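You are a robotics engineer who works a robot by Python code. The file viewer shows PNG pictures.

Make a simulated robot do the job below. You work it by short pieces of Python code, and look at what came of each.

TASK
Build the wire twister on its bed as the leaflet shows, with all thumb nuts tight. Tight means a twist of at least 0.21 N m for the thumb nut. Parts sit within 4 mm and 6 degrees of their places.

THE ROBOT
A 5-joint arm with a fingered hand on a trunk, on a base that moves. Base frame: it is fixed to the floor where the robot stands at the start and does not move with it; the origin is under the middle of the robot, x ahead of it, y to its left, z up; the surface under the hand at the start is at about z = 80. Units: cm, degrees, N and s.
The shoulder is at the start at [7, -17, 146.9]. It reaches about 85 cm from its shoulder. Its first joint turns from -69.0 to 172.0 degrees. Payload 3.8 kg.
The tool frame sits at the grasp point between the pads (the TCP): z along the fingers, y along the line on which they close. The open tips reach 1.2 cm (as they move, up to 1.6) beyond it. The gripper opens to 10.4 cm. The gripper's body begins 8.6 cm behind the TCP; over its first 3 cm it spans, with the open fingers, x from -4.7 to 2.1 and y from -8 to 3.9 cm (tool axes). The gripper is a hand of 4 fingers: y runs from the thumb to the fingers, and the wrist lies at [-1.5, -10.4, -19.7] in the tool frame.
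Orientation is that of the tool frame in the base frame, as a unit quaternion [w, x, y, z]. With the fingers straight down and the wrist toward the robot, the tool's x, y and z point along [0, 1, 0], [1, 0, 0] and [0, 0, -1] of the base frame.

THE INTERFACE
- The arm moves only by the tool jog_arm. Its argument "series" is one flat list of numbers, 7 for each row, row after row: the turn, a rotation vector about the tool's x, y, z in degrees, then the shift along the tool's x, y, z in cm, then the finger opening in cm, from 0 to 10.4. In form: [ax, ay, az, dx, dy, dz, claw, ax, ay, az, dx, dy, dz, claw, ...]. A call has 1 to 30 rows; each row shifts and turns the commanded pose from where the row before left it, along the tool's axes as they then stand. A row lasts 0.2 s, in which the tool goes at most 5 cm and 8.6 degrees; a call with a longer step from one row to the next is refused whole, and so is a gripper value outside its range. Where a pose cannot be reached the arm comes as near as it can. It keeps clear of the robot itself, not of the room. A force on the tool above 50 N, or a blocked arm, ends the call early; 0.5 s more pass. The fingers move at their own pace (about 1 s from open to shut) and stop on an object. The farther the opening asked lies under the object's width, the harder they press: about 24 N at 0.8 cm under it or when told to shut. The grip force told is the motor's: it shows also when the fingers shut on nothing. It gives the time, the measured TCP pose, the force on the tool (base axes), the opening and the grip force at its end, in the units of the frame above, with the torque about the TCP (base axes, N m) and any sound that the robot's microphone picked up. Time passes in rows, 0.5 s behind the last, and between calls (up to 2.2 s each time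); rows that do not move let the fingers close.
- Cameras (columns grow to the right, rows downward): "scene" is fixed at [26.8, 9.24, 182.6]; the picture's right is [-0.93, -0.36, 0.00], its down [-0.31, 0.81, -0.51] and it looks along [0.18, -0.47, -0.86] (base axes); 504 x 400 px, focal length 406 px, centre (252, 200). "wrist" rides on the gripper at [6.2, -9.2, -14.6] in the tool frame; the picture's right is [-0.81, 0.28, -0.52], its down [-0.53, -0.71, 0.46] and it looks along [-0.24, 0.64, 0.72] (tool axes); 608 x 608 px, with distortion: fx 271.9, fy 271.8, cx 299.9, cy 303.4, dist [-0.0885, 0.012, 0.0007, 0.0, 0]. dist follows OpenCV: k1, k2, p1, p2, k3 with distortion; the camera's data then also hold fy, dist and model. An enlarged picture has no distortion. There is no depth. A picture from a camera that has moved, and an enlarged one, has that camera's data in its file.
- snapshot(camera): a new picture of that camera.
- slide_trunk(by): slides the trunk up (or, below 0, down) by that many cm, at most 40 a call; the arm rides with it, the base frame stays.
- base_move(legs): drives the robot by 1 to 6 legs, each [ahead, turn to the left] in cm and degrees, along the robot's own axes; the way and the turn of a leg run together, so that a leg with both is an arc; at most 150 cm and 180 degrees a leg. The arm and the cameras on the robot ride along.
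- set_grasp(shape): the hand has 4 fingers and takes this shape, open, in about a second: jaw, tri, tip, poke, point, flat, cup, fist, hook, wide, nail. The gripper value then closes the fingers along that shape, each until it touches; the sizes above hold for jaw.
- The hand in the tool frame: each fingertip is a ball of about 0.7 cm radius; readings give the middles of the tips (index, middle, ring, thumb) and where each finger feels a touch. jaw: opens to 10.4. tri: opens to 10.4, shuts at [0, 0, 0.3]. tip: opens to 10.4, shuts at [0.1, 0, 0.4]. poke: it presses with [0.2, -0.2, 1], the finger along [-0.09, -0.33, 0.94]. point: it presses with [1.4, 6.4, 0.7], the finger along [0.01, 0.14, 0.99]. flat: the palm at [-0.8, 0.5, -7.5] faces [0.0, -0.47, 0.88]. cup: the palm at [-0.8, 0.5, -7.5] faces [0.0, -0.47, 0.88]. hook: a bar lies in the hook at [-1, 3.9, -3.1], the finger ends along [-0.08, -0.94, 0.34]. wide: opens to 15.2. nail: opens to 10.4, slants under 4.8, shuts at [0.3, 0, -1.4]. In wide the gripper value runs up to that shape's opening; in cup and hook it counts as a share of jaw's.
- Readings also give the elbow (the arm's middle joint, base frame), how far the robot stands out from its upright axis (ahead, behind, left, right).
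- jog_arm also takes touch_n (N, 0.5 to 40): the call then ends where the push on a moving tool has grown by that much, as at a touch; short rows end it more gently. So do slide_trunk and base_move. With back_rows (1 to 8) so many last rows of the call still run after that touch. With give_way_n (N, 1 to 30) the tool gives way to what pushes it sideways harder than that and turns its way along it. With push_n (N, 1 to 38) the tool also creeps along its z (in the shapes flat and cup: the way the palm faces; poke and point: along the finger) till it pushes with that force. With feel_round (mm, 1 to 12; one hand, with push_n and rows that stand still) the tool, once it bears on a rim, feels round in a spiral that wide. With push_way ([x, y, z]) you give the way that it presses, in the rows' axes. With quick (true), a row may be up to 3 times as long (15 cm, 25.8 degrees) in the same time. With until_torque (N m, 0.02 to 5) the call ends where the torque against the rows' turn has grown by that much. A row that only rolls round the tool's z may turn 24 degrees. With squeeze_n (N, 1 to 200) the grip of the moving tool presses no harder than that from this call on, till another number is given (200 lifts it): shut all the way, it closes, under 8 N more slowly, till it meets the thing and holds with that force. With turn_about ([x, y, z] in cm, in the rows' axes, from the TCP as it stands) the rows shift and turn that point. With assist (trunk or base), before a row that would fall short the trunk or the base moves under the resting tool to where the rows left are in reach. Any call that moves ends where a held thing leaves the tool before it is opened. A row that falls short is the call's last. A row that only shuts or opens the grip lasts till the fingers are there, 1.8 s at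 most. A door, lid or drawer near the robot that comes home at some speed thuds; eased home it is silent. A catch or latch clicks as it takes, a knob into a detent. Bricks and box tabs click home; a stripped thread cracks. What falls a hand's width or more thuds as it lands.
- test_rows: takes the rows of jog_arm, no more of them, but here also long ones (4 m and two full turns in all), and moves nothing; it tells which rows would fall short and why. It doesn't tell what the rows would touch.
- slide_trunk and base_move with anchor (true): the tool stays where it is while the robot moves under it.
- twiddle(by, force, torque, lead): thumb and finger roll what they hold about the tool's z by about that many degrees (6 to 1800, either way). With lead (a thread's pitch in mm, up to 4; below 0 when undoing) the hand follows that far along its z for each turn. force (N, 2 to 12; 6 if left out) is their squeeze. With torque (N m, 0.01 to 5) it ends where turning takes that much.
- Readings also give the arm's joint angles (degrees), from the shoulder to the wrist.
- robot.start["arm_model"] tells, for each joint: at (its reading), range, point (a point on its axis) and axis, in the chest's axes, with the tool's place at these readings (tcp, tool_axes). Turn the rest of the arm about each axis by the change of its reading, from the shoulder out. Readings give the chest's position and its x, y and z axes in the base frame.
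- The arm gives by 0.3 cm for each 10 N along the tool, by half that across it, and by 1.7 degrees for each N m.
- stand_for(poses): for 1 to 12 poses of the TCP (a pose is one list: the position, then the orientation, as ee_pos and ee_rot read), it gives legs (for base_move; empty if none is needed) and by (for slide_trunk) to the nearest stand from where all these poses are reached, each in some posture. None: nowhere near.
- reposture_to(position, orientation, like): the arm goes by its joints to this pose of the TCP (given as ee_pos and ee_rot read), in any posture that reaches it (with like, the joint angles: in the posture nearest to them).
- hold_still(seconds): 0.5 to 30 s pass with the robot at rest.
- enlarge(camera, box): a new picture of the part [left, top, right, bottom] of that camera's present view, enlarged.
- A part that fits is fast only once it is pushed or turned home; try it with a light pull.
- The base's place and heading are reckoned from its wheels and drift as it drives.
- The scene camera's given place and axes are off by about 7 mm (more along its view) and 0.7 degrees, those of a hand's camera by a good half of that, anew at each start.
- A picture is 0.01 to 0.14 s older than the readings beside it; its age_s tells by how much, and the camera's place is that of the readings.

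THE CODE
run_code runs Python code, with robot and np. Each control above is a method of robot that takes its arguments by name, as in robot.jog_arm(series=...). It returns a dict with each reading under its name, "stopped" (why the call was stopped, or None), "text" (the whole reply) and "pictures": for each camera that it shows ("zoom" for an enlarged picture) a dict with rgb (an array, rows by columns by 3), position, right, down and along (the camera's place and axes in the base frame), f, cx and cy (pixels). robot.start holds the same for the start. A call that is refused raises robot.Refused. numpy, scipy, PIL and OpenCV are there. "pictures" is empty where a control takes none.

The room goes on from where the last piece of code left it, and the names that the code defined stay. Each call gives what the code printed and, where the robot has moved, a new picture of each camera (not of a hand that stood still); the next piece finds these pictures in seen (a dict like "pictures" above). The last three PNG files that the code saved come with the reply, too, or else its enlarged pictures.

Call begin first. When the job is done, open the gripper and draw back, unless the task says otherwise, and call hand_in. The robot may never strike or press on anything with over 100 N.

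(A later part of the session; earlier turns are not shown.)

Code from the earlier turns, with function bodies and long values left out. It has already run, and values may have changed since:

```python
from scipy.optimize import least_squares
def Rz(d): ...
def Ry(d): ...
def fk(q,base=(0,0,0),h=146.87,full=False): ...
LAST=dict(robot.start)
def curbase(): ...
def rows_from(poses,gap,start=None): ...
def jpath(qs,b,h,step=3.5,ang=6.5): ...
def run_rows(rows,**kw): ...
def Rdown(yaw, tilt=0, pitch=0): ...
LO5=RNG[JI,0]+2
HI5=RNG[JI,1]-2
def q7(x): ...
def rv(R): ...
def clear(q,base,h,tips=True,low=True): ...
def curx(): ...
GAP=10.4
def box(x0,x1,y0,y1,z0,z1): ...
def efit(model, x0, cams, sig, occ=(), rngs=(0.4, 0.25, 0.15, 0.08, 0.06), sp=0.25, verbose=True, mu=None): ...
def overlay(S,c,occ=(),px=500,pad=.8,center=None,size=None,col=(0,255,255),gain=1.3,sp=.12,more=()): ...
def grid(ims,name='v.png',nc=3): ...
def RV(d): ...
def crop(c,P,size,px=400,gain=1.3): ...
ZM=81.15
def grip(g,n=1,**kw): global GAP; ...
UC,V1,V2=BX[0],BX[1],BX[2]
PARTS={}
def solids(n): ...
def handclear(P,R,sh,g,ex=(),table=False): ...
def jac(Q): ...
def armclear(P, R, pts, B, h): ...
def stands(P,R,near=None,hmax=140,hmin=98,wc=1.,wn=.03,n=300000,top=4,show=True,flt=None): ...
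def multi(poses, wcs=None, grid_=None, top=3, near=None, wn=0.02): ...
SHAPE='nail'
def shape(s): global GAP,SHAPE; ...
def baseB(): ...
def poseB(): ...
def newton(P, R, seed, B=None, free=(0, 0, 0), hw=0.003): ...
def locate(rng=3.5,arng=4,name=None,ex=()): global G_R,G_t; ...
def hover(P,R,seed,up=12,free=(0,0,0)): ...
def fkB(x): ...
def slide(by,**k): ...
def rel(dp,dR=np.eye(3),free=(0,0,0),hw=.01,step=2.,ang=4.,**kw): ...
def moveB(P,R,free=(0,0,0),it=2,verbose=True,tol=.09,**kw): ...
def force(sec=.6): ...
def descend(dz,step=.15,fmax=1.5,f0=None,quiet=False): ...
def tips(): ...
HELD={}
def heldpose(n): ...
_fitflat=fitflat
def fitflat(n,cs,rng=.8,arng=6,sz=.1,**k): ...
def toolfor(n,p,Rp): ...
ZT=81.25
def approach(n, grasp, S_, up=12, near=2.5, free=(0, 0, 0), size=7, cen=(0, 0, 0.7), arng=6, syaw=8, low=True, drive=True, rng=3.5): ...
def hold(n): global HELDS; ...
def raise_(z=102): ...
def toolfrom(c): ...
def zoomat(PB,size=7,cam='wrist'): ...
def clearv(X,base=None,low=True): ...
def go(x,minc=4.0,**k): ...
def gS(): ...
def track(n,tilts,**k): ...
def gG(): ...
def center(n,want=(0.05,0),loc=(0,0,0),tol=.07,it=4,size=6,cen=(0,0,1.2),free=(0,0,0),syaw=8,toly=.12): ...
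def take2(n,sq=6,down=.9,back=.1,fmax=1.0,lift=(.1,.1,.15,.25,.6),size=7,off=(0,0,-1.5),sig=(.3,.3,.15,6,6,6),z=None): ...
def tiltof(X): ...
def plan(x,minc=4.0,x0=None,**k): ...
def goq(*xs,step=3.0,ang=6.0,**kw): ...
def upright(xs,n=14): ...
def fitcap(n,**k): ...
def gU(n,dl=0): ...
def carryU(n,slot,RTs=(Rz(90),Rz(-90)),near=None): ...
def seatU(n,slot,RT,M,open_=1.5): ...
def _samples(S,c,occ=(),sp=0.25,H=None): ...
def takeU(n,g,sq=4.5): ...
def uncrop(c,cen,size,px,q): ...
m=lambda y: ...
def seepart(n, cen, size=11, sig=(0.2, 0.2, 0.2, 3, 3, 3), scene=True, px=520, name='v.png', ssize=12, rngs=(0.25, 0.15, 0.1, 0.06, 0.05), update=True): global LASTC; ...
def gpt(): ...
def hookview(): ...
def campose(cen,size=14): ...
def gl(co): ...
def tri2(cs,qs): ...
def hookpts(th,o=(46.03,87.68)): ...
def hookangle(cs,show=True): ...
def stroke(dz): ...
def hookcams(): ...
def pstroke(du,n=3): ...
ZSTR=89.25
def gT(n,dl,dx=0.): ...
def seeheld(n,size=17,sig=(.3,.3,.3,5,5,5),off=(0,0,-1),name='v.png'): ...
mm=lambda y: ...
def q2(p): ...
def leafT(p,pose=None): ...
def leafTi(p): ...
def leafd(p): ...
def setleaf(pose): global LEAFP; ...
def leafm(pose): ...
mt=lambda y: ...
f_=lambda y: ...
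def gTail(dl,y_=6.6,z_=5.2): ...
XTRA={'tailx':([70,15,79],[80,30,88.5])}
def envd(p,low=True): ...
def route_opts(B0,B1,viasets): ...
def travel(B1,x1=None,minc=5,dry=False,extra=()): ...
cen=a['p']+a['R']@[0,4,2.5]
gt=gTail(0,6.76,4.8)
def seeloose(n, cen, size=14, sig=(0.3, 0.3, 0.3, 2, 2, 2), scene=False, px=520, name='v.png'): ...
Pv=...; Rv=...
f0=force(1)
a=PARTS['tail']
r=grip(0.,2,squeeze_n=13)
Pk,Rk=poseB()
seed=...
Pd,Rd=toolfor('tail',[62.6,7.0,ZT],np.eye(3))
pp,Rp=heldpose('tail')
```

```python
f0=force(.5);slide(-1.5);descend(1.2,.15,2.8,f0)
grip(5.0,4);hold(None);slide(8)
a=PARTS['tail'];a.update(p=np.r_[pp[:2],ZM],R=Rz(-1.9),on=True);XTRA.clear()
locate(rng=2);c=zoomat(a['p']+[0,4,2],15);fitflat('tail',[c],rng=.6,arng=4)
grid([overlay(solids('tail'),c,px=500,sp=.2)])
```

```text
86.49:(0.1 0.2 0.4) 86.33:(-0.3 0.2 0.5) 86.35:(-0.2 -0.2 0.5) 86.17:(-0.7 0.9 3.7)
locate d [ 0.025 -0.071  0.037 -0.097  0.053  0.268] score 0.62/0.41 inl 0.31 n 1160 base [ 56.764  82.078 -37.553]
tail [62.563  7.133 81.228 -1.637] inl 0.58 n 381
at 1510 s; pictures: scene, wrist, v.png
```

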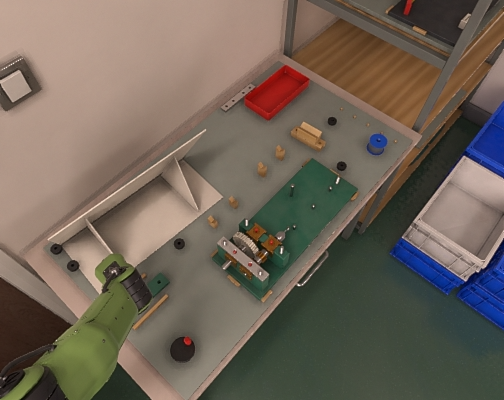

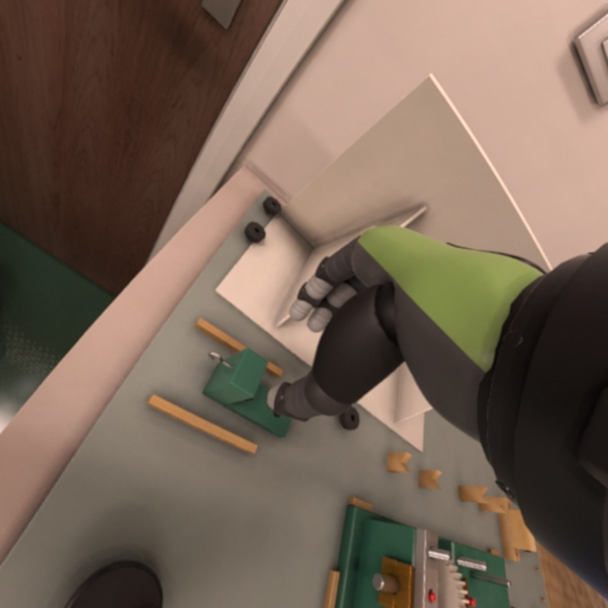

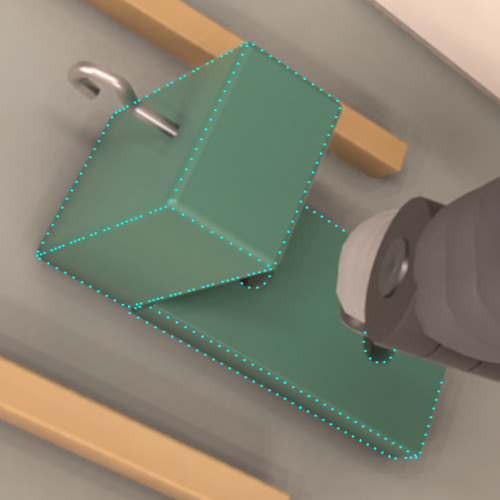

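```python
TN=np.array([0,-1.45,1.2])  # thumb nail tip at opening 1
def trailer(path,h0=np.array([0,1.]),L=9.1):
    ax=path[0]-h0*L;out=[]
    for a_,b_ in zip(path[:-1],path[1:]):
        for s_ in np.linspace(0,1,40):
            p=a_+(b_-a_)*s_;d=(p-ax)/np.linalg.norm(p-ax);ax=p-d*L
        out.append((p-5.8*d,np.degrees(np.arctan2(d[1],d[0])),p-13.35*d))
    return out
path=np.array([(91.5,-48.7),(91,-39),(86,-38),(81,-38),(76,-39),(72,-41)])
for (cn,hd,tl),p in zip(trailer(path),path[1:]):
    print('hitch',p,'centre',cn.round(1),'heading',round(hd),'tail',tl.round(1))
    for dl in (90,-90):
        R=Rdown(hd+dl);P=np.r_[cn,ZT+1.22];hc_=handclear(P,R,'tri',3.2,['T2'])[0]
        if hc_[1]>.5: print('  dl',dl,hc_);stands(P,R,wc=.6,top=1,n=150000)
for t in (15,25):
  for yaw in (0,25):
    R=Rz(yaw)@Ry(-t)@Rdown(0);print('drag tilt',t,'yaw',yaw,handclear(np.r_[path[0],ZT+.6]-R@TN,R,'tip',1.,['T2']))
    multi([[(np.r_[p,ZT+.6]-R@TN,R)] for p in path[[0,1,4]]],wcs=[.2,.2,.2],top=1)
```

```text
hitch [ 91. -39.] centre [ 91.2 -44.8] heading 92 tail [ 91.4 -52.3]
hitch [ 86. -38.] centre [ 88.9 -43. ] heading 120 tail [ 92.7 -49.6]
  dl -90 ('wall', 2.46)
  B [ 10. -34.  76.] x [-53.  71.  38.  25. 108. 128.] cl 7.4 dh 1.5 dr 0.5 dq 4.7 sc 6.2
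hitch [ 81. -38.] centre [ 85.6 -41.5] heading 143 tail [ 91.7 -46. ]
  dl -90 ('wall', 6.51)
  B [  7. -41.  77.] x [-52.  77.  38.  38.  96. 125.] cl 7.4 dh 1.6 dr 0.6 dq 4.8 sc 5.2
hitch [ 76. -39.] centre [ 81.5 -40.7] heading 162 tail [ 88.7 -43. ]
  dl 90 ('wall', 4.19)
  B [ 11. -29.  50.] x [ 39.  40.  25. -94. 123. 131.] cl 3.0 dh 2.4 dr 1.1 dq 5.9 sc 10.3
  dl -90 ('tray', 8.0)
  B [  8. -47.  50.] x [-47. 119.  68.  37. 102. 107.] cl 7.4 dh 2.0 dr 0.8 dq 5.3 sc 4.7
hitch [ 72. -41.] centre [ 77.8 -41.1] heading 179 tail [ 85.3 -41.3]
  dl 90 ('leaf', 5.77)
  B [  7. -19.  42.] x [ 29.  41.  36. -85. 107. 133.] cl 2.2 dh 2.1 dr 1.2 dq 5.1 sc 8.3
  dl -90 ('tray', 7.62)
  B [  8. -50.  49.] x [-44. 124.  73.  44.  94. 104.] cl 7.4 dh 2.5 dr 1.0 dq 5.9 sc 4.8
drag tilt 15 yaw 0 [('wall', 1.46), ('tray', 3.1), ('leaf', 16.13)]
B [ 10.  -49.5  60. ] tot 13.0
      [ 16.  44.  30. -18.  58. 137.   0.] 5.1
      [ 16.  44.  56. -44.  58. 129.   0.] 3.8
      [-12.  53. 105. -74.  81. 124.   0.] 3.5
drag tilt 15 yaw 25 [('wall', 1.37), ('tray', 2.8), ('leaf', 21.65)]
B [  7.5 -29.5  45. ] tot 10.8
      [-43. 103.  51.  23. 116. 107.   0.] 3.6
      [-46. 111.  65.   8. 124. 107.   0.] 3.8
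      [-36.  78.  93. -19.  90. 124.   0.] 3.4
drag tilt 25 yaw 0 [('wall', 2.44), ('tray', 2.48), ('leaf', 16.27)]
B [  7.5 -47.   60. ] tot 17.4
      [-10.  63.  67. -36.  85. 123.   0.] 6.0
      [  7.  56.  73. -50.  69. 119.   0.] 5.8
      [-24.  72. 113. -76. 100. 117.   0.] 5.6
drag tilt 25 yaw 25 [('tray', 2.17), ('wall', 2.23), ('leaf', 22.76)]
B [  7.5 -42.   45. ] tot 16.8
      [-35. 106.  74.  -2. 117. 104.   0.] 5.5
      [-41. 122.  79. -10. 134. 100.   0.] 5.6
      [-32.  97. 114. -42. 107. 110.   0.] 5.7
at 1510 s; pictures: none, as the robot has not moved
```

```python
RD=Rz(25)@Ry(-15)@Rdown(0)
o=multi([[(np.r_[p,ZT+.6]-RD@TN,RD)] for p in path[[0,1,4]]]+[[(np.array([81.5,-40.7,ZT+1.22]),Rdown(72))]],wcs=[.2,.2,.2,.6],top=3)
S_=dict(B=o[0]['B'],x=o[0]['xs'][0])
raise_(108);shape('tip');grip(1.0,5,squeeze_n=200)
travel(S_['B'],S_['x'],dry=True)
```

```text
B [ 10.  -32.   37.5] tot 15.7
      [-43. 114.  65.  14. 122. 104.   0.] 3.5
      [-46. 125.  74.   4. 134. 103.   0.] 3.8
      [-41. 102. 108. -28. 110. 116.   0.] 3.1
      [-46. 120.  69.  45.  94. 106.   0.] 4.5
B [  7.5 -44.5  52.5] tot 18.0
      [-47. 105.  65.   3. 124. 111.   0.] 4.0
      [-54. 119.  70.  -4. 139. 109.   0.] 5.7
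      [-46. 102. 105. -37. 120. 118.   0.] 3.7
      [-50. 112.  67.  36.  97. 112.   0.] 4.6
raised to [ 62.7  14.  107.9]
legs [[0.0, -115.0], [64.0, 0.0], [0.0, -111.0], [-85.0, 0.0], [0.0, -59.0]] carry 2 clear 11.4 gap 5.8
at 1515 s; pictures: scene, wrist
```

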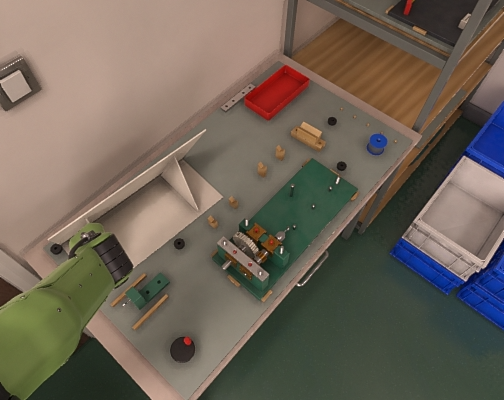

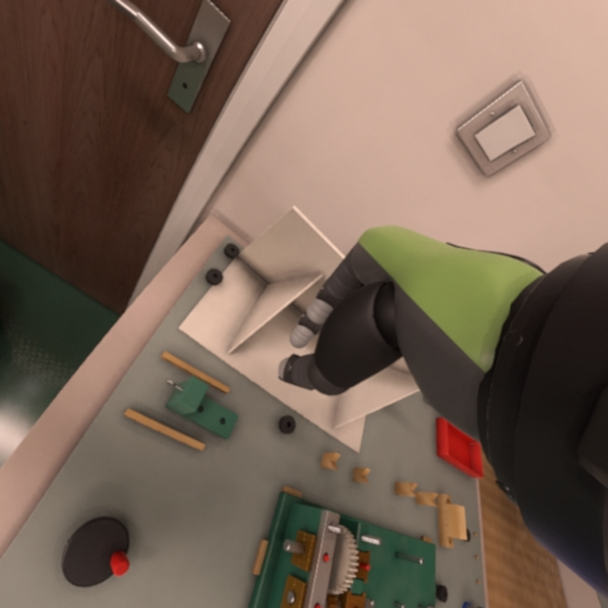

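```python
Bpre=S_['B']-np.r_[7*Rz(S_['B'][2])[:2,0],0]
travel(Bpre,S_['x'])
x,ep,er=newton(np.array([56,-36,106.]),Rdown(40),[-45,100,95,0,90,140],free=(3,3,3));print(x,ep,er,clearv(x));go(x);locate(rng=6,name='v.png')
```

```text
legs [[0.0, -115.0], [64.0, 0.0], [0.0, -115.0], [-88.0, 0.0], [0.0, -55.0]] carry 2 clear 11.4 gap 8.1
base [  8.5 -38.6  40.2]
[-53.047 119.303 137.357 -47.465 119.44  140.717] 6.719603516357549e-06 [-0.002  0.    -0.001] [13.815]
locate d [ 1.206 -0.328 -0.028 -0.103  0.044  1.988] score 0.68/0.42 inl 0.28 n 2524 base [  6.567 -36.447  38.183]
at 1544 s; pictures: scene, wrist, v.png
```

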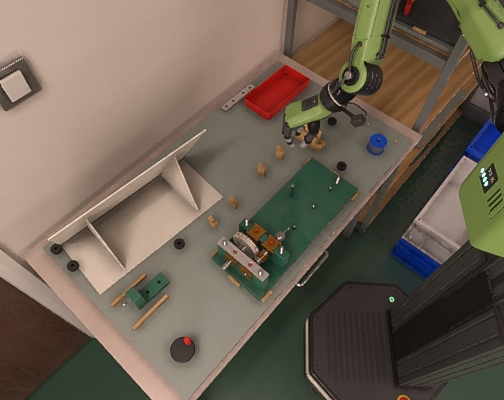

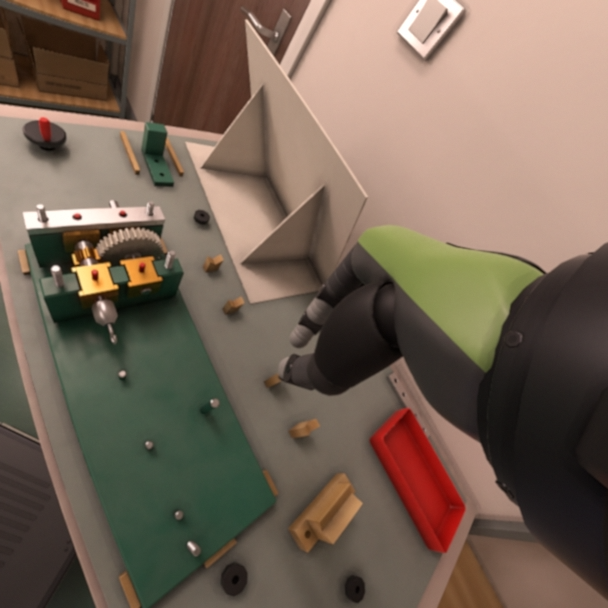

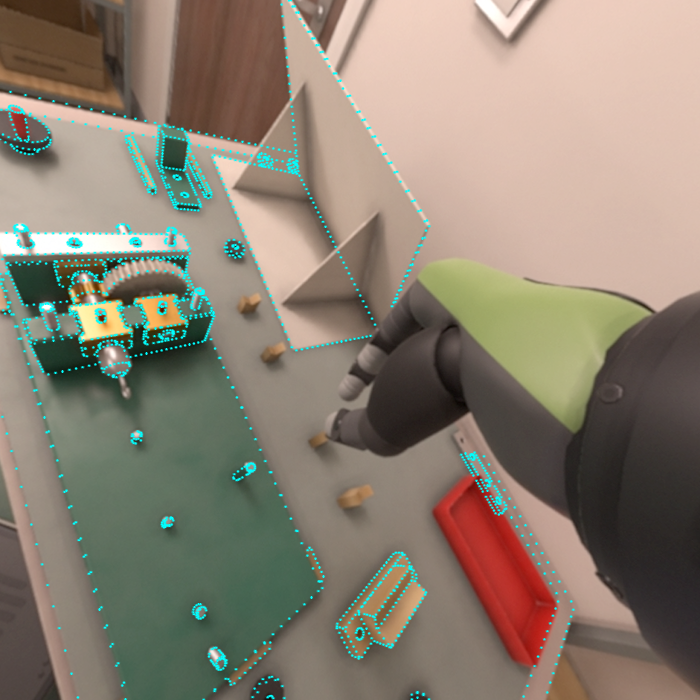

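```python
a=PARTS['T2'];cen=np.array([91.5,-52,ZM+.5]);cs=[zoomat(cen,22,'scene'),zoomat(cen,22)]
best=None
for dv in (2,3.3,4.5):
    a['p']=np.array([91.5,-54.5+dv,ZM]);a['R']=Rz(90);x=_fitflat('T2',cs,rngs=(.5,.3,.2,.1,.06),sz=.02,syaw=4,occ=[box(77,88.5,-76.5,-53.5,ZM,85)])
    if best is None or efit.inl>best[0]: best=(efit.inl,x)
x=best[1];a['p']=x[:3];a['R']=Rz(x[3])
grid([overlay(solids('T2'),c,center=cen,size=20,px=600,sp=.3) for c in cs])
```

```text
T2 [ 91.407 -52.293  81.149  90.119] inl 0.29 n 333
T2 [ 91.406 -51.204  81.15   90.12 ] inl 0.29 n 346
T2 [ 91.402 -49.895  81.15   90.149] inl 0.23 n 351
at 1544 s; pictures: v.png
```

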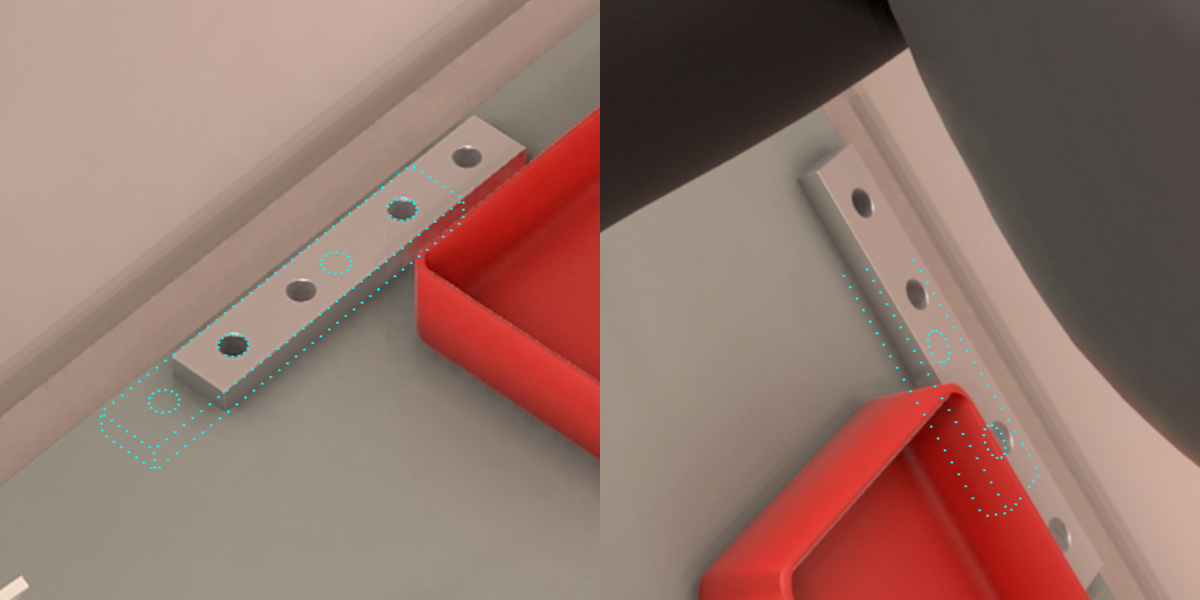

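```python
a['p']=np.array([91.45,-54.5,ZM]);a['R']=Rz(90);_fitflat('T2',cs[:1],rngs=(.3,.2,.1,.06),sz=.02,syaw=4)
B=baseB();travel(B+np.r_[4.8*Rz(B[2])[:2,0],0],S_['x'])
def hole2(): a=PARTS['T2'];return a['p']*[1,1,0]+a['R']@[5.8,0,0]+[0,0,ZT+.99]
P=hole2()-RD@TN;x,y=hover(P,RD,S_['x'],up=16);print(clearv(y),clearv(y,low=False))
y2,_,_=newton(P+[-8,1,16],RD,y);print(y2.round(0),clearv(y2));go(y2);locate(rng=2.5,name='v.png')
```

```text
T2 [ 91.416 -54.51   81.149  90.152] inl 0.64 n 305
legs [[5.0, 0.0]] carry 0 clear 11.1 gap 5.7
base [ 10.3 -33.6  38.2]
ik [-43.3 113.5  68.2  10.5 122.1 105.7] err 0.0 [-0.  0. -0.]
[-2.824] [-2.824]
[-40.  99.  88.  -8. 108. 132.] [5.176]
locate d [-0.106  0.123 -0.031 -0.033  0.063 -0.071] score 0.60/0.46 inl 0.36 n 385 base [ 10.41  -33.807  38.236]
at 1553 s; pictures: scene, wrist, v.png
```

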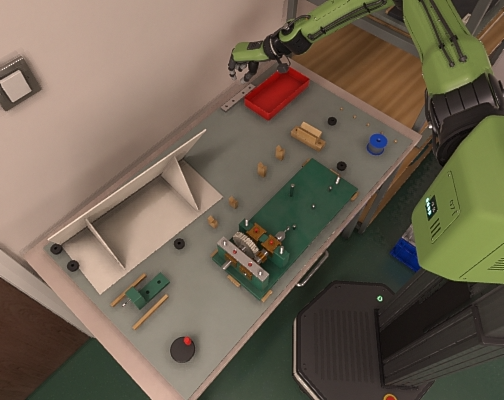

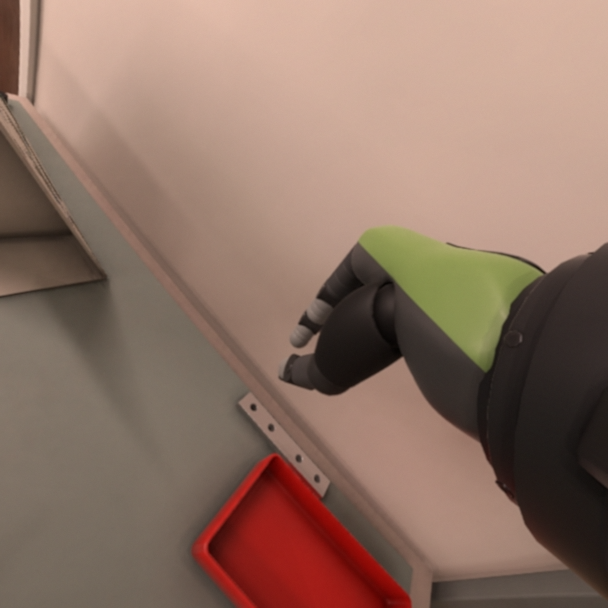

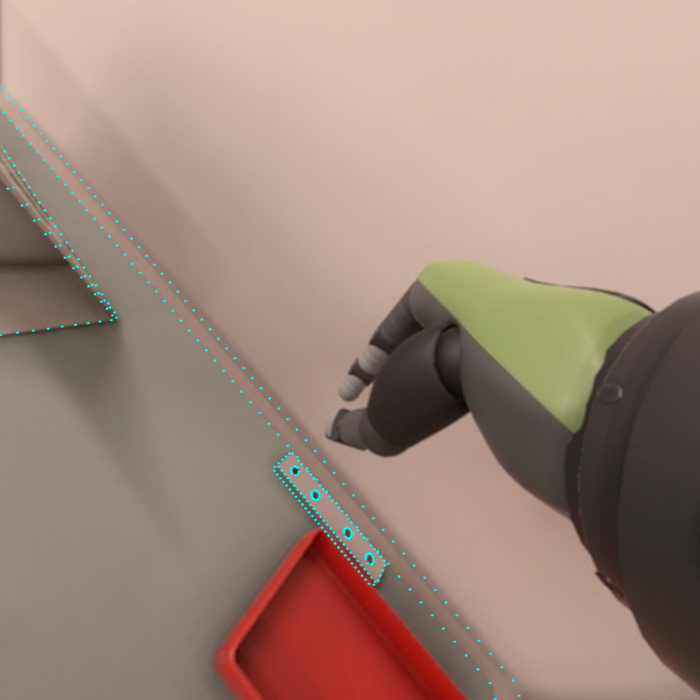

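```python
print(tips());TN=np.array([0,-1.62,1.2])
def stepto(P,R,free=(0,0,0),ex=(),it=1):
    x,ep,er=newton(P,R,curx(),free=free);Q=q7(x)[None];Pc,Rc,pts,J=jac(Q);ac=armclear(Pc,Rc,pts,baseB()[None],x[5:6])[0];hc_=handclear(P,R,SHAPE,LAST['finger_gap'],ex)
    print('arm clear %.1f'%ac,hc_[:2],end=' ')
    if ac<1.5 or hc_[0][1]<.3: raise Exception('too close')
    return moveB(P,R,free=free,it=it)
P=hole2()-RD@TN
stepto(P+[-4,0,9],RD,ex=['T2']);stepto(P+[-1.5,0,4],RD,ex=['T2'])
c=zoomat(hole2()+[0,-4,0],16);fitflat('T2',[c],rng=.4,arng=2,syaw=3)
P=hole2()-RD@TN;stepto(P+[0,0,2.],RD,ex=['T2']);slide(-1.2)
for i in range(3):
    c=zoomat(hole2()+[0,-3,0],14);fitflat('T2',[c],rng=.3,arng=0,syaw=3);Pv,Rv=toolfrom(c);d=hole2()-(Pv+Rv@TN);print('need',d.round(2))
    if np.linalg.norm(d[:2])<.1: break
    rel([d[0],d[1],0])
grid([overlay(solids('T2'),c,center=hole2(),size=10,px=500,sp=.2),crop(zoomat(hole2(),10,'scene'),hole2(),8,500)])
```

```text
['fingertips: [[0.03, 1.32, 0.4], [-0.82, -0.41, -4.63], [-2.52, -0.72, -5.56], [0.01, -1.32, 0.37]]']
arm clear 14.4 [('wall', 5.32), ('tray', 7.66)] moveB x [-42.  106.4  78.8   0.5 115.2 120.5] err [ 0.108 -0.112 -0.002] [-0.198 -0.229  0.184] F [-0.1, 0.3, 0.2]
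arm clear 9.4 [('wall', 2.82), ('tray', 4.62)] moveB x [-42.8 111.2  72.2   6.5 119.8 111.9] err [-0.141  0.074 -0.102] [0.047 0.059 0.065] F [0.2, 0.4, -0.6]
T2 [ 91.724 -54.655  81.034  90.362] inl 0.76 n 276
arm clear 7.4 [('wall', 1.03), ('tray', 4.01)] moveB x [-43.5 114.2  67.3  11.3 122.8 107.2] err [ 0.022 -0.034  0.038] [ 0.007 -0.047  0.055] F [-0.1, 0.6, 0.0]
T2 [ 91.682 -54.573  81.137  90.402] inl 0.74 n 225
need [ 0.06  0.01 -0.79]
at 1562 s; pictures: scene, wrist, v.png
```

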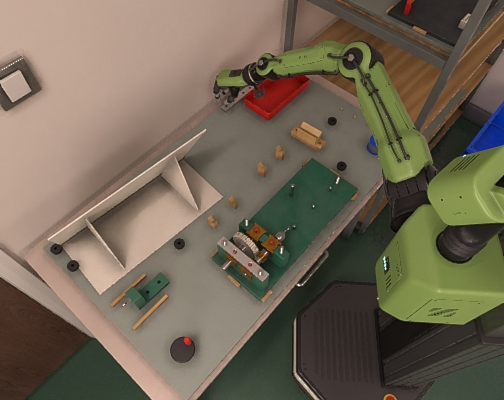

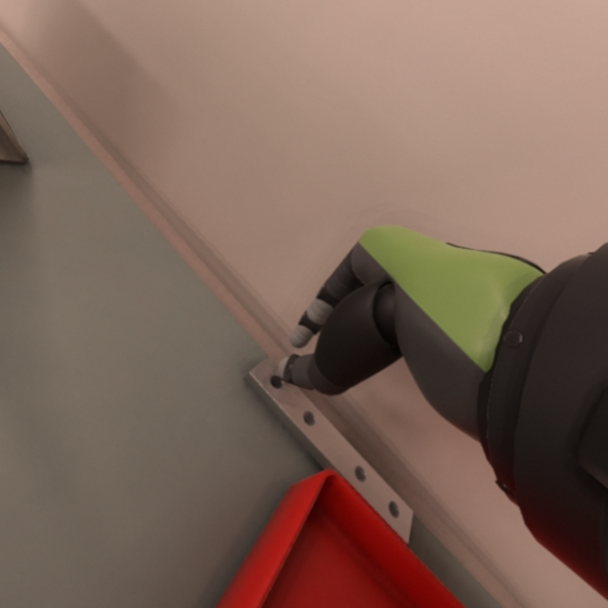

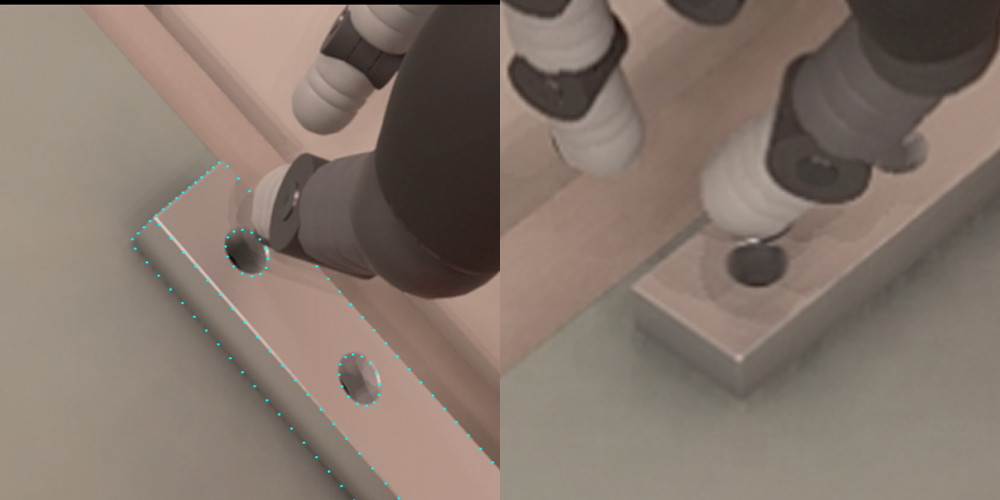

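```python
f0=force(1);slide(-.55);d,f=descend(1.0,.08,1.2,f0);print(d+.55,tips()[1:])
def ptpath(pts,loc,Rwant=None,x0=None,wr=(1,1,.3),step=.6):
    # joint path that carries the tool point loc through offsets pts (bench axes), trunk fixed
    x0=curx() if x0 is None else x0;p0_,r0=fkB(x0);t0=p0_+r0@loc;Rw=r0 if Rwant is None else Rwant;xs=[];x=x0[:5].copy();prev=np.zeros(3)
    for q in pts:
        q=np.array(q,float);n=max(1,int(np.ceil(np.linalg.norm(q-prev)/step)))
        for k in range(n):
            t=t0+prev+(q-prev)*(k+1)/n;xp=x.copy()
            def f_(y):
                p,r=fkB(np.r_[y,x0[5]]);return np.r_[p+r@loc-t,.3*np.array(wr)*rv(Rw.T@r),2e-3*(y-xp)]
            s_=least_squares(f_,np.clip(x,LO5+.01,HI5-.01),bounds=(LO5,HI5));x=s_.x;xs.append(np.r_[x,x0[5]])
        p,r=fkB(xs[-1]);print('  ',q,x.round(0),'err %.2f'%np.linalg.norm(p+r@loc-t),'rot',np.degrees(rv(Rw.T@r)).round(1),handclear(p,r,SHAPE,LAST['finger_gap'],['T2'])[:2]);prev=q
    return xs
xs=ptpath([(-.2,3,0),(-.4,6,0),(-.6,9.7,0),(-5.5,10.7,0),(-10.5,10.7,0),(-15.5,9.7,0)],TN)
```

```text
83.86:(-0.1 0.1 -0.2) 83.84:(0.0 -0.2 -0.3) 83.78:(0.4 -0.1 -0.1) 83.76:(-0.2 -0.4 0.0) 83.72:(-0.5 0.1 1.9)
0.9500000000000001 ['touch: [-, -, -, [-0.58, -1.43, 1.22]]']
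   [-0.2  3.   0. ] [-45. 118.  71.   7. 127.] err 0.00 rot [ 0.2 -0.2  0.5] [('wall', 1.3), ('tray', 4.98)]
   [-0.4  6.   0. ] [-47. 122.  74.   3. 132.] err 0.00 rot [ 0.3 -0.4  1.4] [('wall', 1.48), ('tray', 6.84)]
   [-0.6  9.7  0. ] [-49. 127.  76.  -1. 138.] err 0.00 rot [ 0.4 -0.5  2.4] [('wall', 1.66), ('tray', 9.71)]
   [-5.5 10.7  0. ] [-39. 118.  87.  -0. 120.] err 0.00 rot [-1.   2.  -9.9] [('wall', 6.74), ('tray', 9.52)]
   [-10.5  10.7   0. ] [-34. 112.  84.  25.  96.] err 0.00 rot [  0.4   7.7 -37.1] [('tray', 8.7), ('leaf', 10.04)]
   [-15.5   9.7   0. ] [-35. 112.  79.  49.  81.] err 0.00 rot [  1.7  15.2 -60.2] [('tray', 8.14), ('leaf', 12.01)]
at 1569 s; pictures: scene, wrist
```

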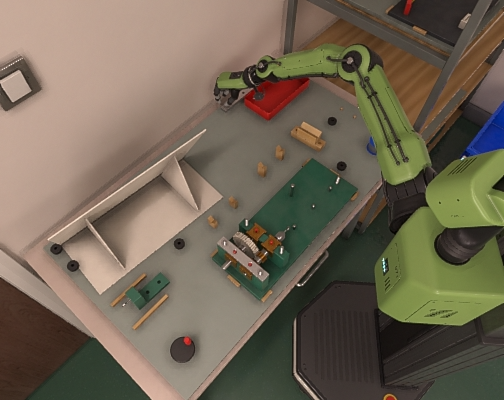

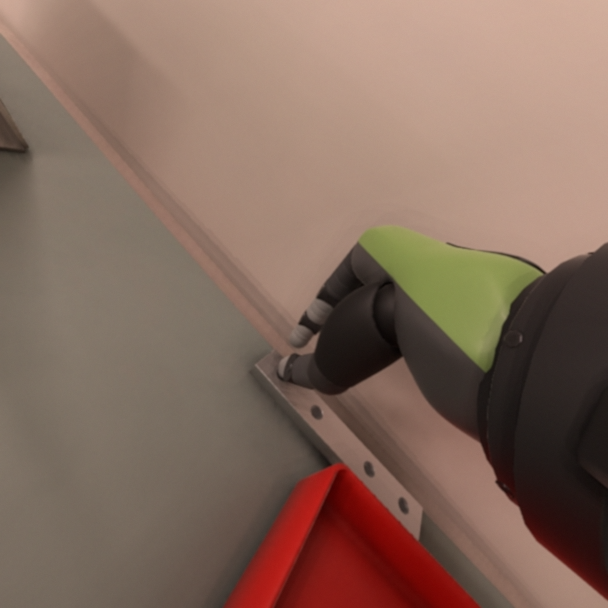

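```python
def runpath(xs,**kw):
    ps=jpath([q7(curx())]+[q7(y) for y in xs],(0,0,0),100,4.6,8.2);r=run_rows(rows_from(ps,GAP,start=fk(q7(curx()),(0,0,0),100)),**kw)
    if r['stopped'] or 'out of reach' in r['text']: print('!!',r['stopped'],[l[:150] for l in r['text'].split('\n') if 'reach' in l])
    return r
runpath(ptpath([(-.06,.17,0)],TN));print(force()-f0);descend(.48,.08,1.2,f0);print(tips()[1:])
Pk,Rk=poseB();zn=(Pk+Rk@TN)[2]
runpath(ptpath([(-.2,3,0)],TN,step=.4));print(force()-f0,tips()[1:],(poseB()[0]+poseB()[1]@TN)[2]-zn)
PARTS['T2']['p']=PARTS['T2']['p']+[-.1,2.8,0];c=zoomat(hole2()+[0,-3,0],14);fitflat('T2',[c],rng=1.5,arng=3,syaw=3)
grid([overlay(solids('T2'),c,center=hole2(),size=12,px=500,sp=.2),crop(zoomat(hole2(),10,'scene'),hole2(),8,500)])
```

```text
[-0.06  0.17  0.  ] [-44. 114.  68.  11. 123.] err 0.00 rot [ 0.   0.  -0.2] [('wall', 1.18), ('tray', 3.01)]
[ 0.279 -0.533 -0.28 ]
83.58:(0.3 -0.3 0.1) 83.32:(-0.2 -1.2 1.3)
['touch: [-, -, -, [0.32, -1.59, 0.85]]']
   [-0.2  3.   0. ] [-45. 118.  71.   7. 127.] err 0.00 rot [ 0.2 -0.2  0.6] [('wall', 1.24), ('tray', 4.85)]
[ 0.113 -0.802  0.34 ] ['touch: [-, -, -, [0.36, -1.35, 0.98]]'] 0.21175515296093295
T2 [ 91.659 -51.556  81.138  91.956] inl 0.78 n 221
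at 1575 s; pictures: scene, wrist, v.png
```

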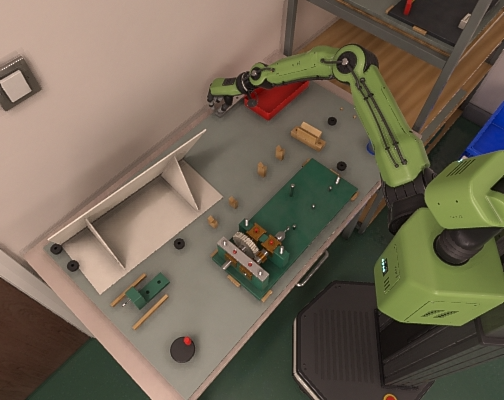

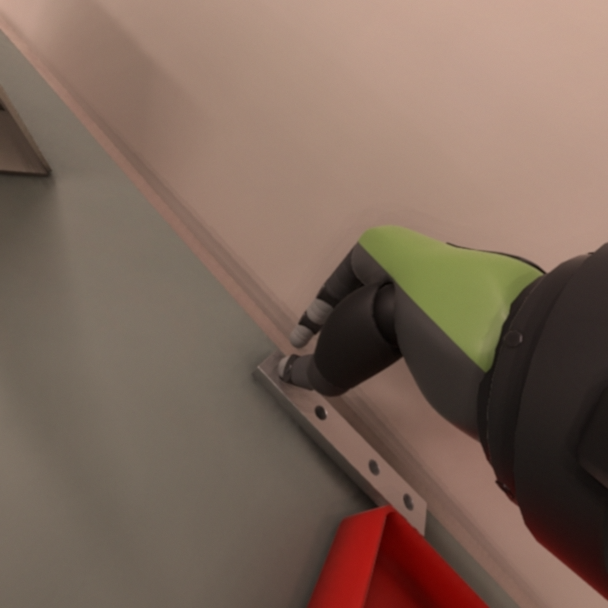

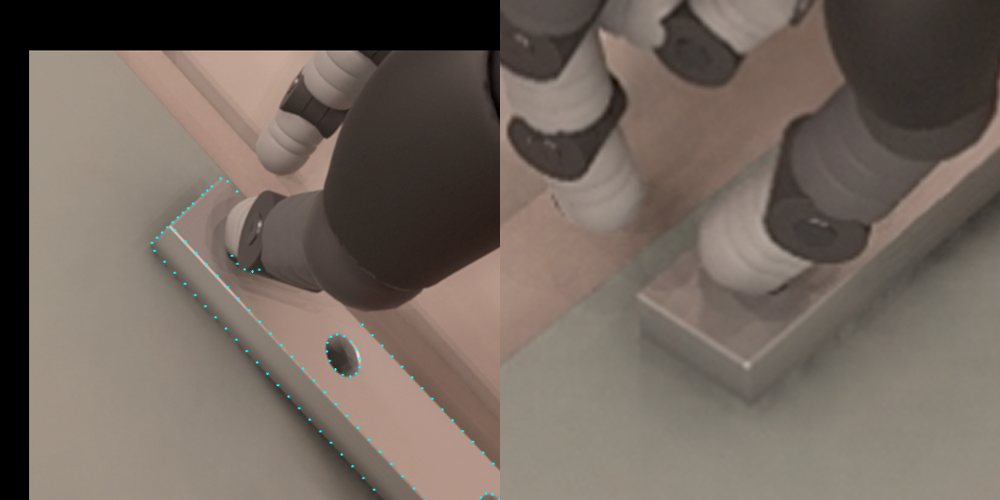

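```python
def dragleg(d,dc=None,dyaw=0):
    runpath(ptpath([d],TN,step=.5,Rwant=None));f=force(.5)-f0;print('   F',f,tips()[1:])
    if f[2]>2.5: slide(.08)
    elif f[2]<.5: descend(.16,.08,.8,f0)
    a=PARTS['T2'];Pk,Rk=poseB();hn=(Pk+Rk@TN)[:2];h0=a['R'][:2,0];(cn,hd,tl),=trailer(np.array([hole2()[:2],hn]),h0);a['p']=np.r_[cn,ZM];a['R']=Rz(hd)
    c=zoomat(a['p'],17);fitflat('T2',[c],rng=.8,arng=8,syaw=6);print('   hole-nail',(hole2()-(Pk+Rk@TN)).round(2));return c
for d in ((-.2,3.4,0),(-.3,3.4,0),(-2.5,.8,0),(-2.5,.2,0)):
    c=dragleg(d)
    if efit.inl<.4 or np.linalg.norm((hole2()-(poseB()[0]+poseB()[1]@TN))[:2])>.6: break
grid([overlay(solids('T2'),c,px=500,sp=.2),crop(zoomat(hole2(),24,'scene'),hole2(),24,500)])
```

```text
[-0.2  3.4  0. ] [-47. 122.  74.   3. 132.] err 0.00 rot [ 0.3 -0.3  1. ] [('wall', 1.51), ('tray', 7.07)]
   F [-0.056 -0.593  0.94 ] ['touch: [-, -, -, [0.22, -1.32, 0.97]]']
T2 [ 91.489 -48.174  81.054  92.999] inl 0.81 n 253
   hole-nail [-0.05 -0.12  0.38]
   [-0.3  3.4  0. ] [-49. 127.  76.  -1. 138.] err 0.00 rot [ 0.2 -0.2  0.4] [('wall', 1.73), ('tray', 9.93)]
   F [ 0.164 -0.693  1.07 ] ['touch: [-, -, -, [0.33, -1.45, 0.96]]']
T2 [ 91.372 -44.836  81.013  93.866] inl 0.76 n 260
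   hole-nail [ 0.05 -0.13  0.39]
   [-2.5  0.8  0. ] [-44. 124.  82.  -1. 130.] err 0.00 rot [-0.3  1.1 -5.4] [('wall', 4.32), ('tray', 10.09)]
   F [ 0.255 -0.281  1.95 ] ['touch: [-, -, -, [0.39, -1.67, 0.87]]']
T2 [ 90.284 -43.4    81.194 107.441] inl 0.66 n 270
   hole-nail [ 0.11 -0.05  0.21]
   [-2.5  0.2  0. ] [-39. 119.  87.   1. 119.] err 0.00 rot [-0.8  1.5 -7.5] [('wall', 6.86), ('tray', 9.62)]
   F [ 0.351 -1.168  2.68 ] ['touch: [-, -, -, [0.34, -1.55, 0.94]]']
T2 [ 89.24  -42.794  81.085 121.487] inl 0.75 n 261
   hole-nail [ 0.16 -0.03  0.33]
at 1584 s; pictures: scene, wrist, v.png
```

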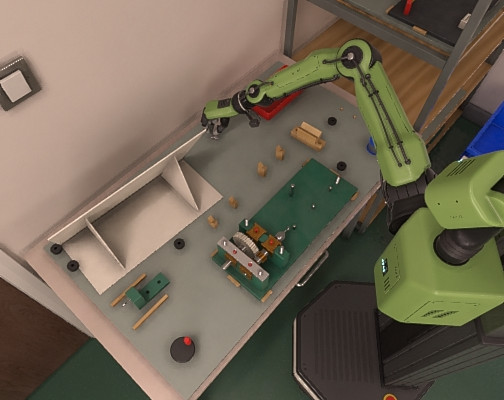

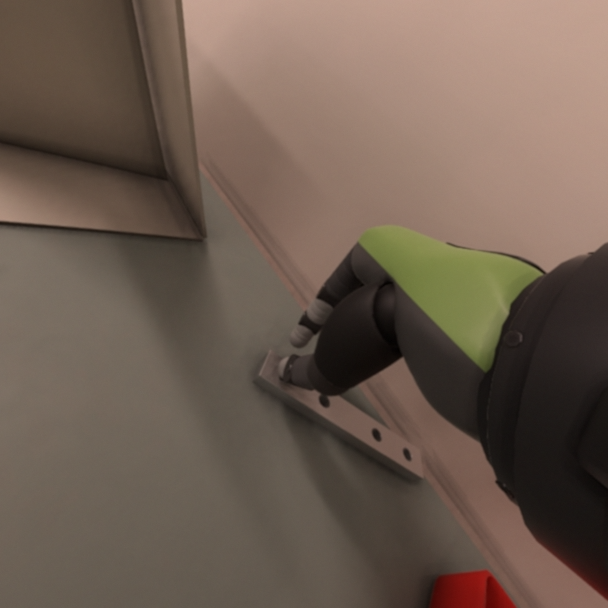

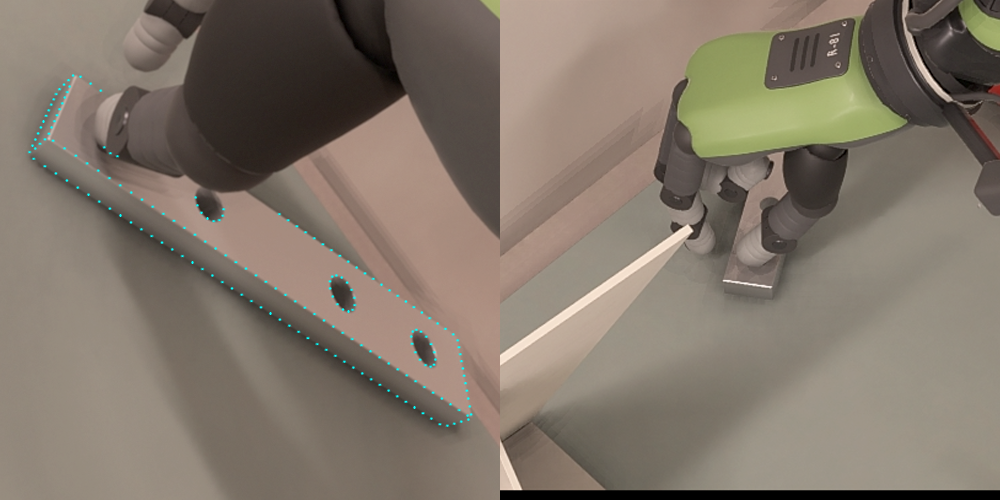

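```python
for d in ((-2.5,0,0),(-2.5,0,0),(-2.5,-.4,0),(-2.,-.5,0)):
    c=dragleg(d)
    if efit.inl<.4 or np.linalg.norm((hole2()-(poseB()[0]+poseB()[1]@TN))[:2])>.6: break
grid([overlay(solids('T2'),c,px=500,sp=.2),crop(zoomat(hole2(),24,'scene'),hole2(),24,500)])
```

```text
[-2.5  0.   0. ] [-35. 113.  87.  11. 106.] err 0.00 rot [ -0.7   2.7 -12. ] [('tray', 8.87), ('wall', 9.36)]
   F [ 0.258 -0.138  0.73 ] ['touch: [-, -, -, [0.44, -1.69, 0.93]]']
T2 [ 87.618 -41.886  81.021 132.752] inl 0.90 n 262
   hole-nail [0.3  0.02 0.31]
   [-2.5  0.   0. ] [-33. 111.  86.  24.  95.] err 0.00 rot [ -0.2   3.3 -13.7] [('tray', 8.35), ('leaf', 9.83)]
   F [ 0.381 -0.542  0.84 ] ['touch: [-, -, -, [0.42, -1.63, 1.05]]']
T2 [ 85.79  -41.204  81.037 143.275] inl 0.83 n 269
   hole-nail [0.22 0.02 0.27]
   [-2.5 -0.4  0. ] [-33. 110.  83.  37.  86.] err 0.00 rot [ -0.4   3.5 -13.2] [('tray', 7.9), ('leaf', 10.73)]
   F [ 0.428 -0.227  1.25 ] []
T2 [ 83.662 -40.732  81.111 153.264] inl 0.83 n 270
   hole-nail [0.05 0.02 0.28]
   [-2.  -0.5  0. ] [-33. 110.  81.  47.  79.] err 0.00 rot [-0.7  2.8 -9.4] [('tray', 7.52), ('leaf', 11.83)]
   F [ 0.38  -0.018  0.45 ] ['touch: [-, -, -, [0.42, -1.66, 0.86]]']
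83.56:(-0.3 0.1 1.5)
T2 [ 82.024 -40.564  81.149 160.618] inl 0.84 n 265
   hole-nail [0.09 0.11 0.27]
at 1593 s; pictures: scene, wrist, v.png
```

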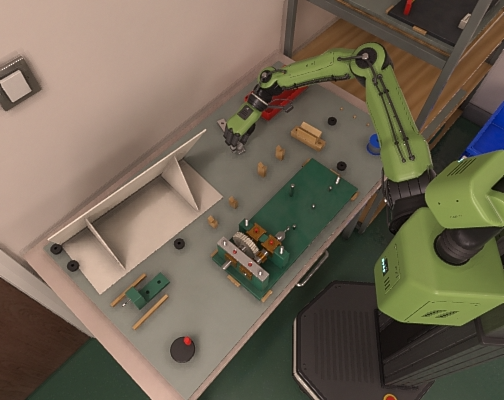

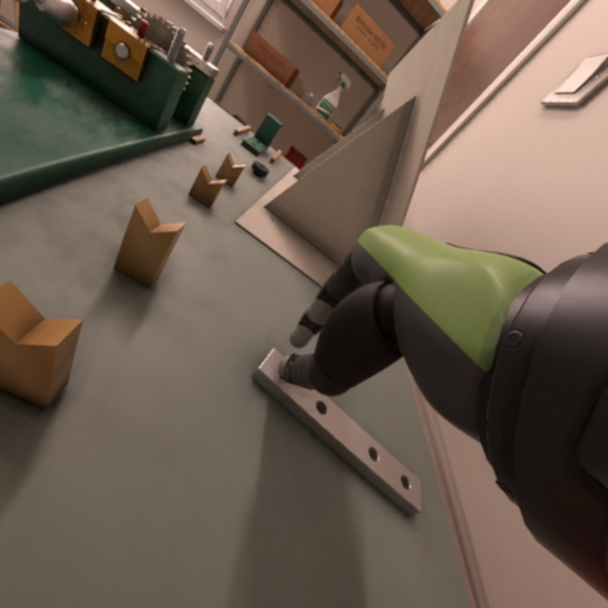

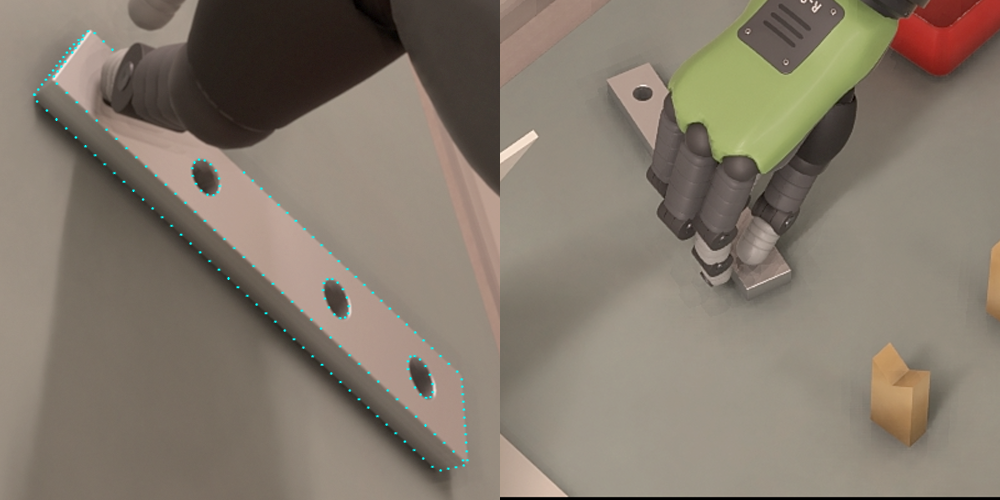

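```python
slide(1.5);slide(12);shape('tri');grip(3.2,5,squeeze_n=200)
for dx in (0,.5,1.):
    print(dx,[(dz,handclear(np.array([UC-dx,V2,ZSTR+1.25+dz]),Rdown(90),'tri',2.2)[0]) for dz in (0,.4,.8,1.2)])
g=gT('T2',-90,.4)
x,ep,er=newton(*g(),[-46,120,69,45,94,106]);print(x,ep,er)
approach('T2',g,dict(x=x),up=14,near=4,size=17,cen=(0,0,.5),arng=3,syaw=3,drive=False,rng=1.5)
slide(-2.6);t=center('T2',want=(-.43,-.03),size=17,cen=(0,0,.5),tol=.07,toly=.1,syaw=3);print(np.degrees(rv(g()[1]@poseB()[1].T)))
SP2=stands(np.array([UC-.4,V2,ZSTR+1.22]),Rdown(90),top=3,hmax=138,near=baseB())
```

```text
0 [(0, ('gear', -0.72)), (0.4, ('gear', -0.34)), (0.8, ('gear', -0.21)), (1.2, ('gear', 0.07))]
0.5 [(0, ('gear', -0.48)), (0.4, ('gear', -0.22)), (0.8, ('gear', -0.1)), (1.2, ('gear', 0.24))]
1.0 [(0, ('gear', -0.23)), (0.4, ('gear', -0.2)), (0.8, ('gear', 0.15)), (1.2, ('gear', 0.31))]
[-45.807 120.798  71.545  40.505  95.885 106.577] 1.2290770034670255e-05 [-0.  0. -0.]
ik [-45.8 120.8  71.5  40.5  95.9 106.6] err 0.0 [-0.  0. -0.]
locate d [ 0.176 -0.172  0.021 -0.025  0.059  0.061] score 0.69/0.51 inl 0.29 n 1220 base [ 10.155 -33.678  38.174]
T2 [ 81.741 -40.566  81.005 160.679] inl 0.92 n 272
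hand clearance [('tray', 8.24), ('leaf', 10.7), ('wall', 11.09)]
ik [-45.9 120.5  71.8  40.3  95.5 106.8] [ 0. -0.  0.] (7.7, 'bench')
moveB x [-46.1 120.4  71.6  40.4  95.2 111. ] err [-0.028  0.251 -0.01 ] [ 0.119 -0.11   0.012] F [-0.2, 0.7, 0.9]
T2 [ 81.846 -40.5    80.997 160.65 ] inl 0.91 n 181
in tool [-0.34  0.31  2.92] inl 0.86
in tool [-0.39  0.06  2.91] inl 0.86
[ 0.004 -0.115 -0.046]
  B [ -1. -33.  50.] x [-43. 125. 121.  -3.  94. 121.] cl 14.4 dh 1.4 dr 0.2 dq 5.1 sc 3.9
  B [  1. -16.  31.] x [-45. 124. 122.   6.  77. 122.] cl 14.4 dh 1.5 dr 0.2 dq 5.1 sc 4.5
  B [  3. -50.  70.] x [-46. 125. 117. -12. 109. 122.] cl 14.4 dh 1.0 dr 0.3 dq 4.7 sc 4.6
at 1609 s; pictures: scene, wrist, v.png
```

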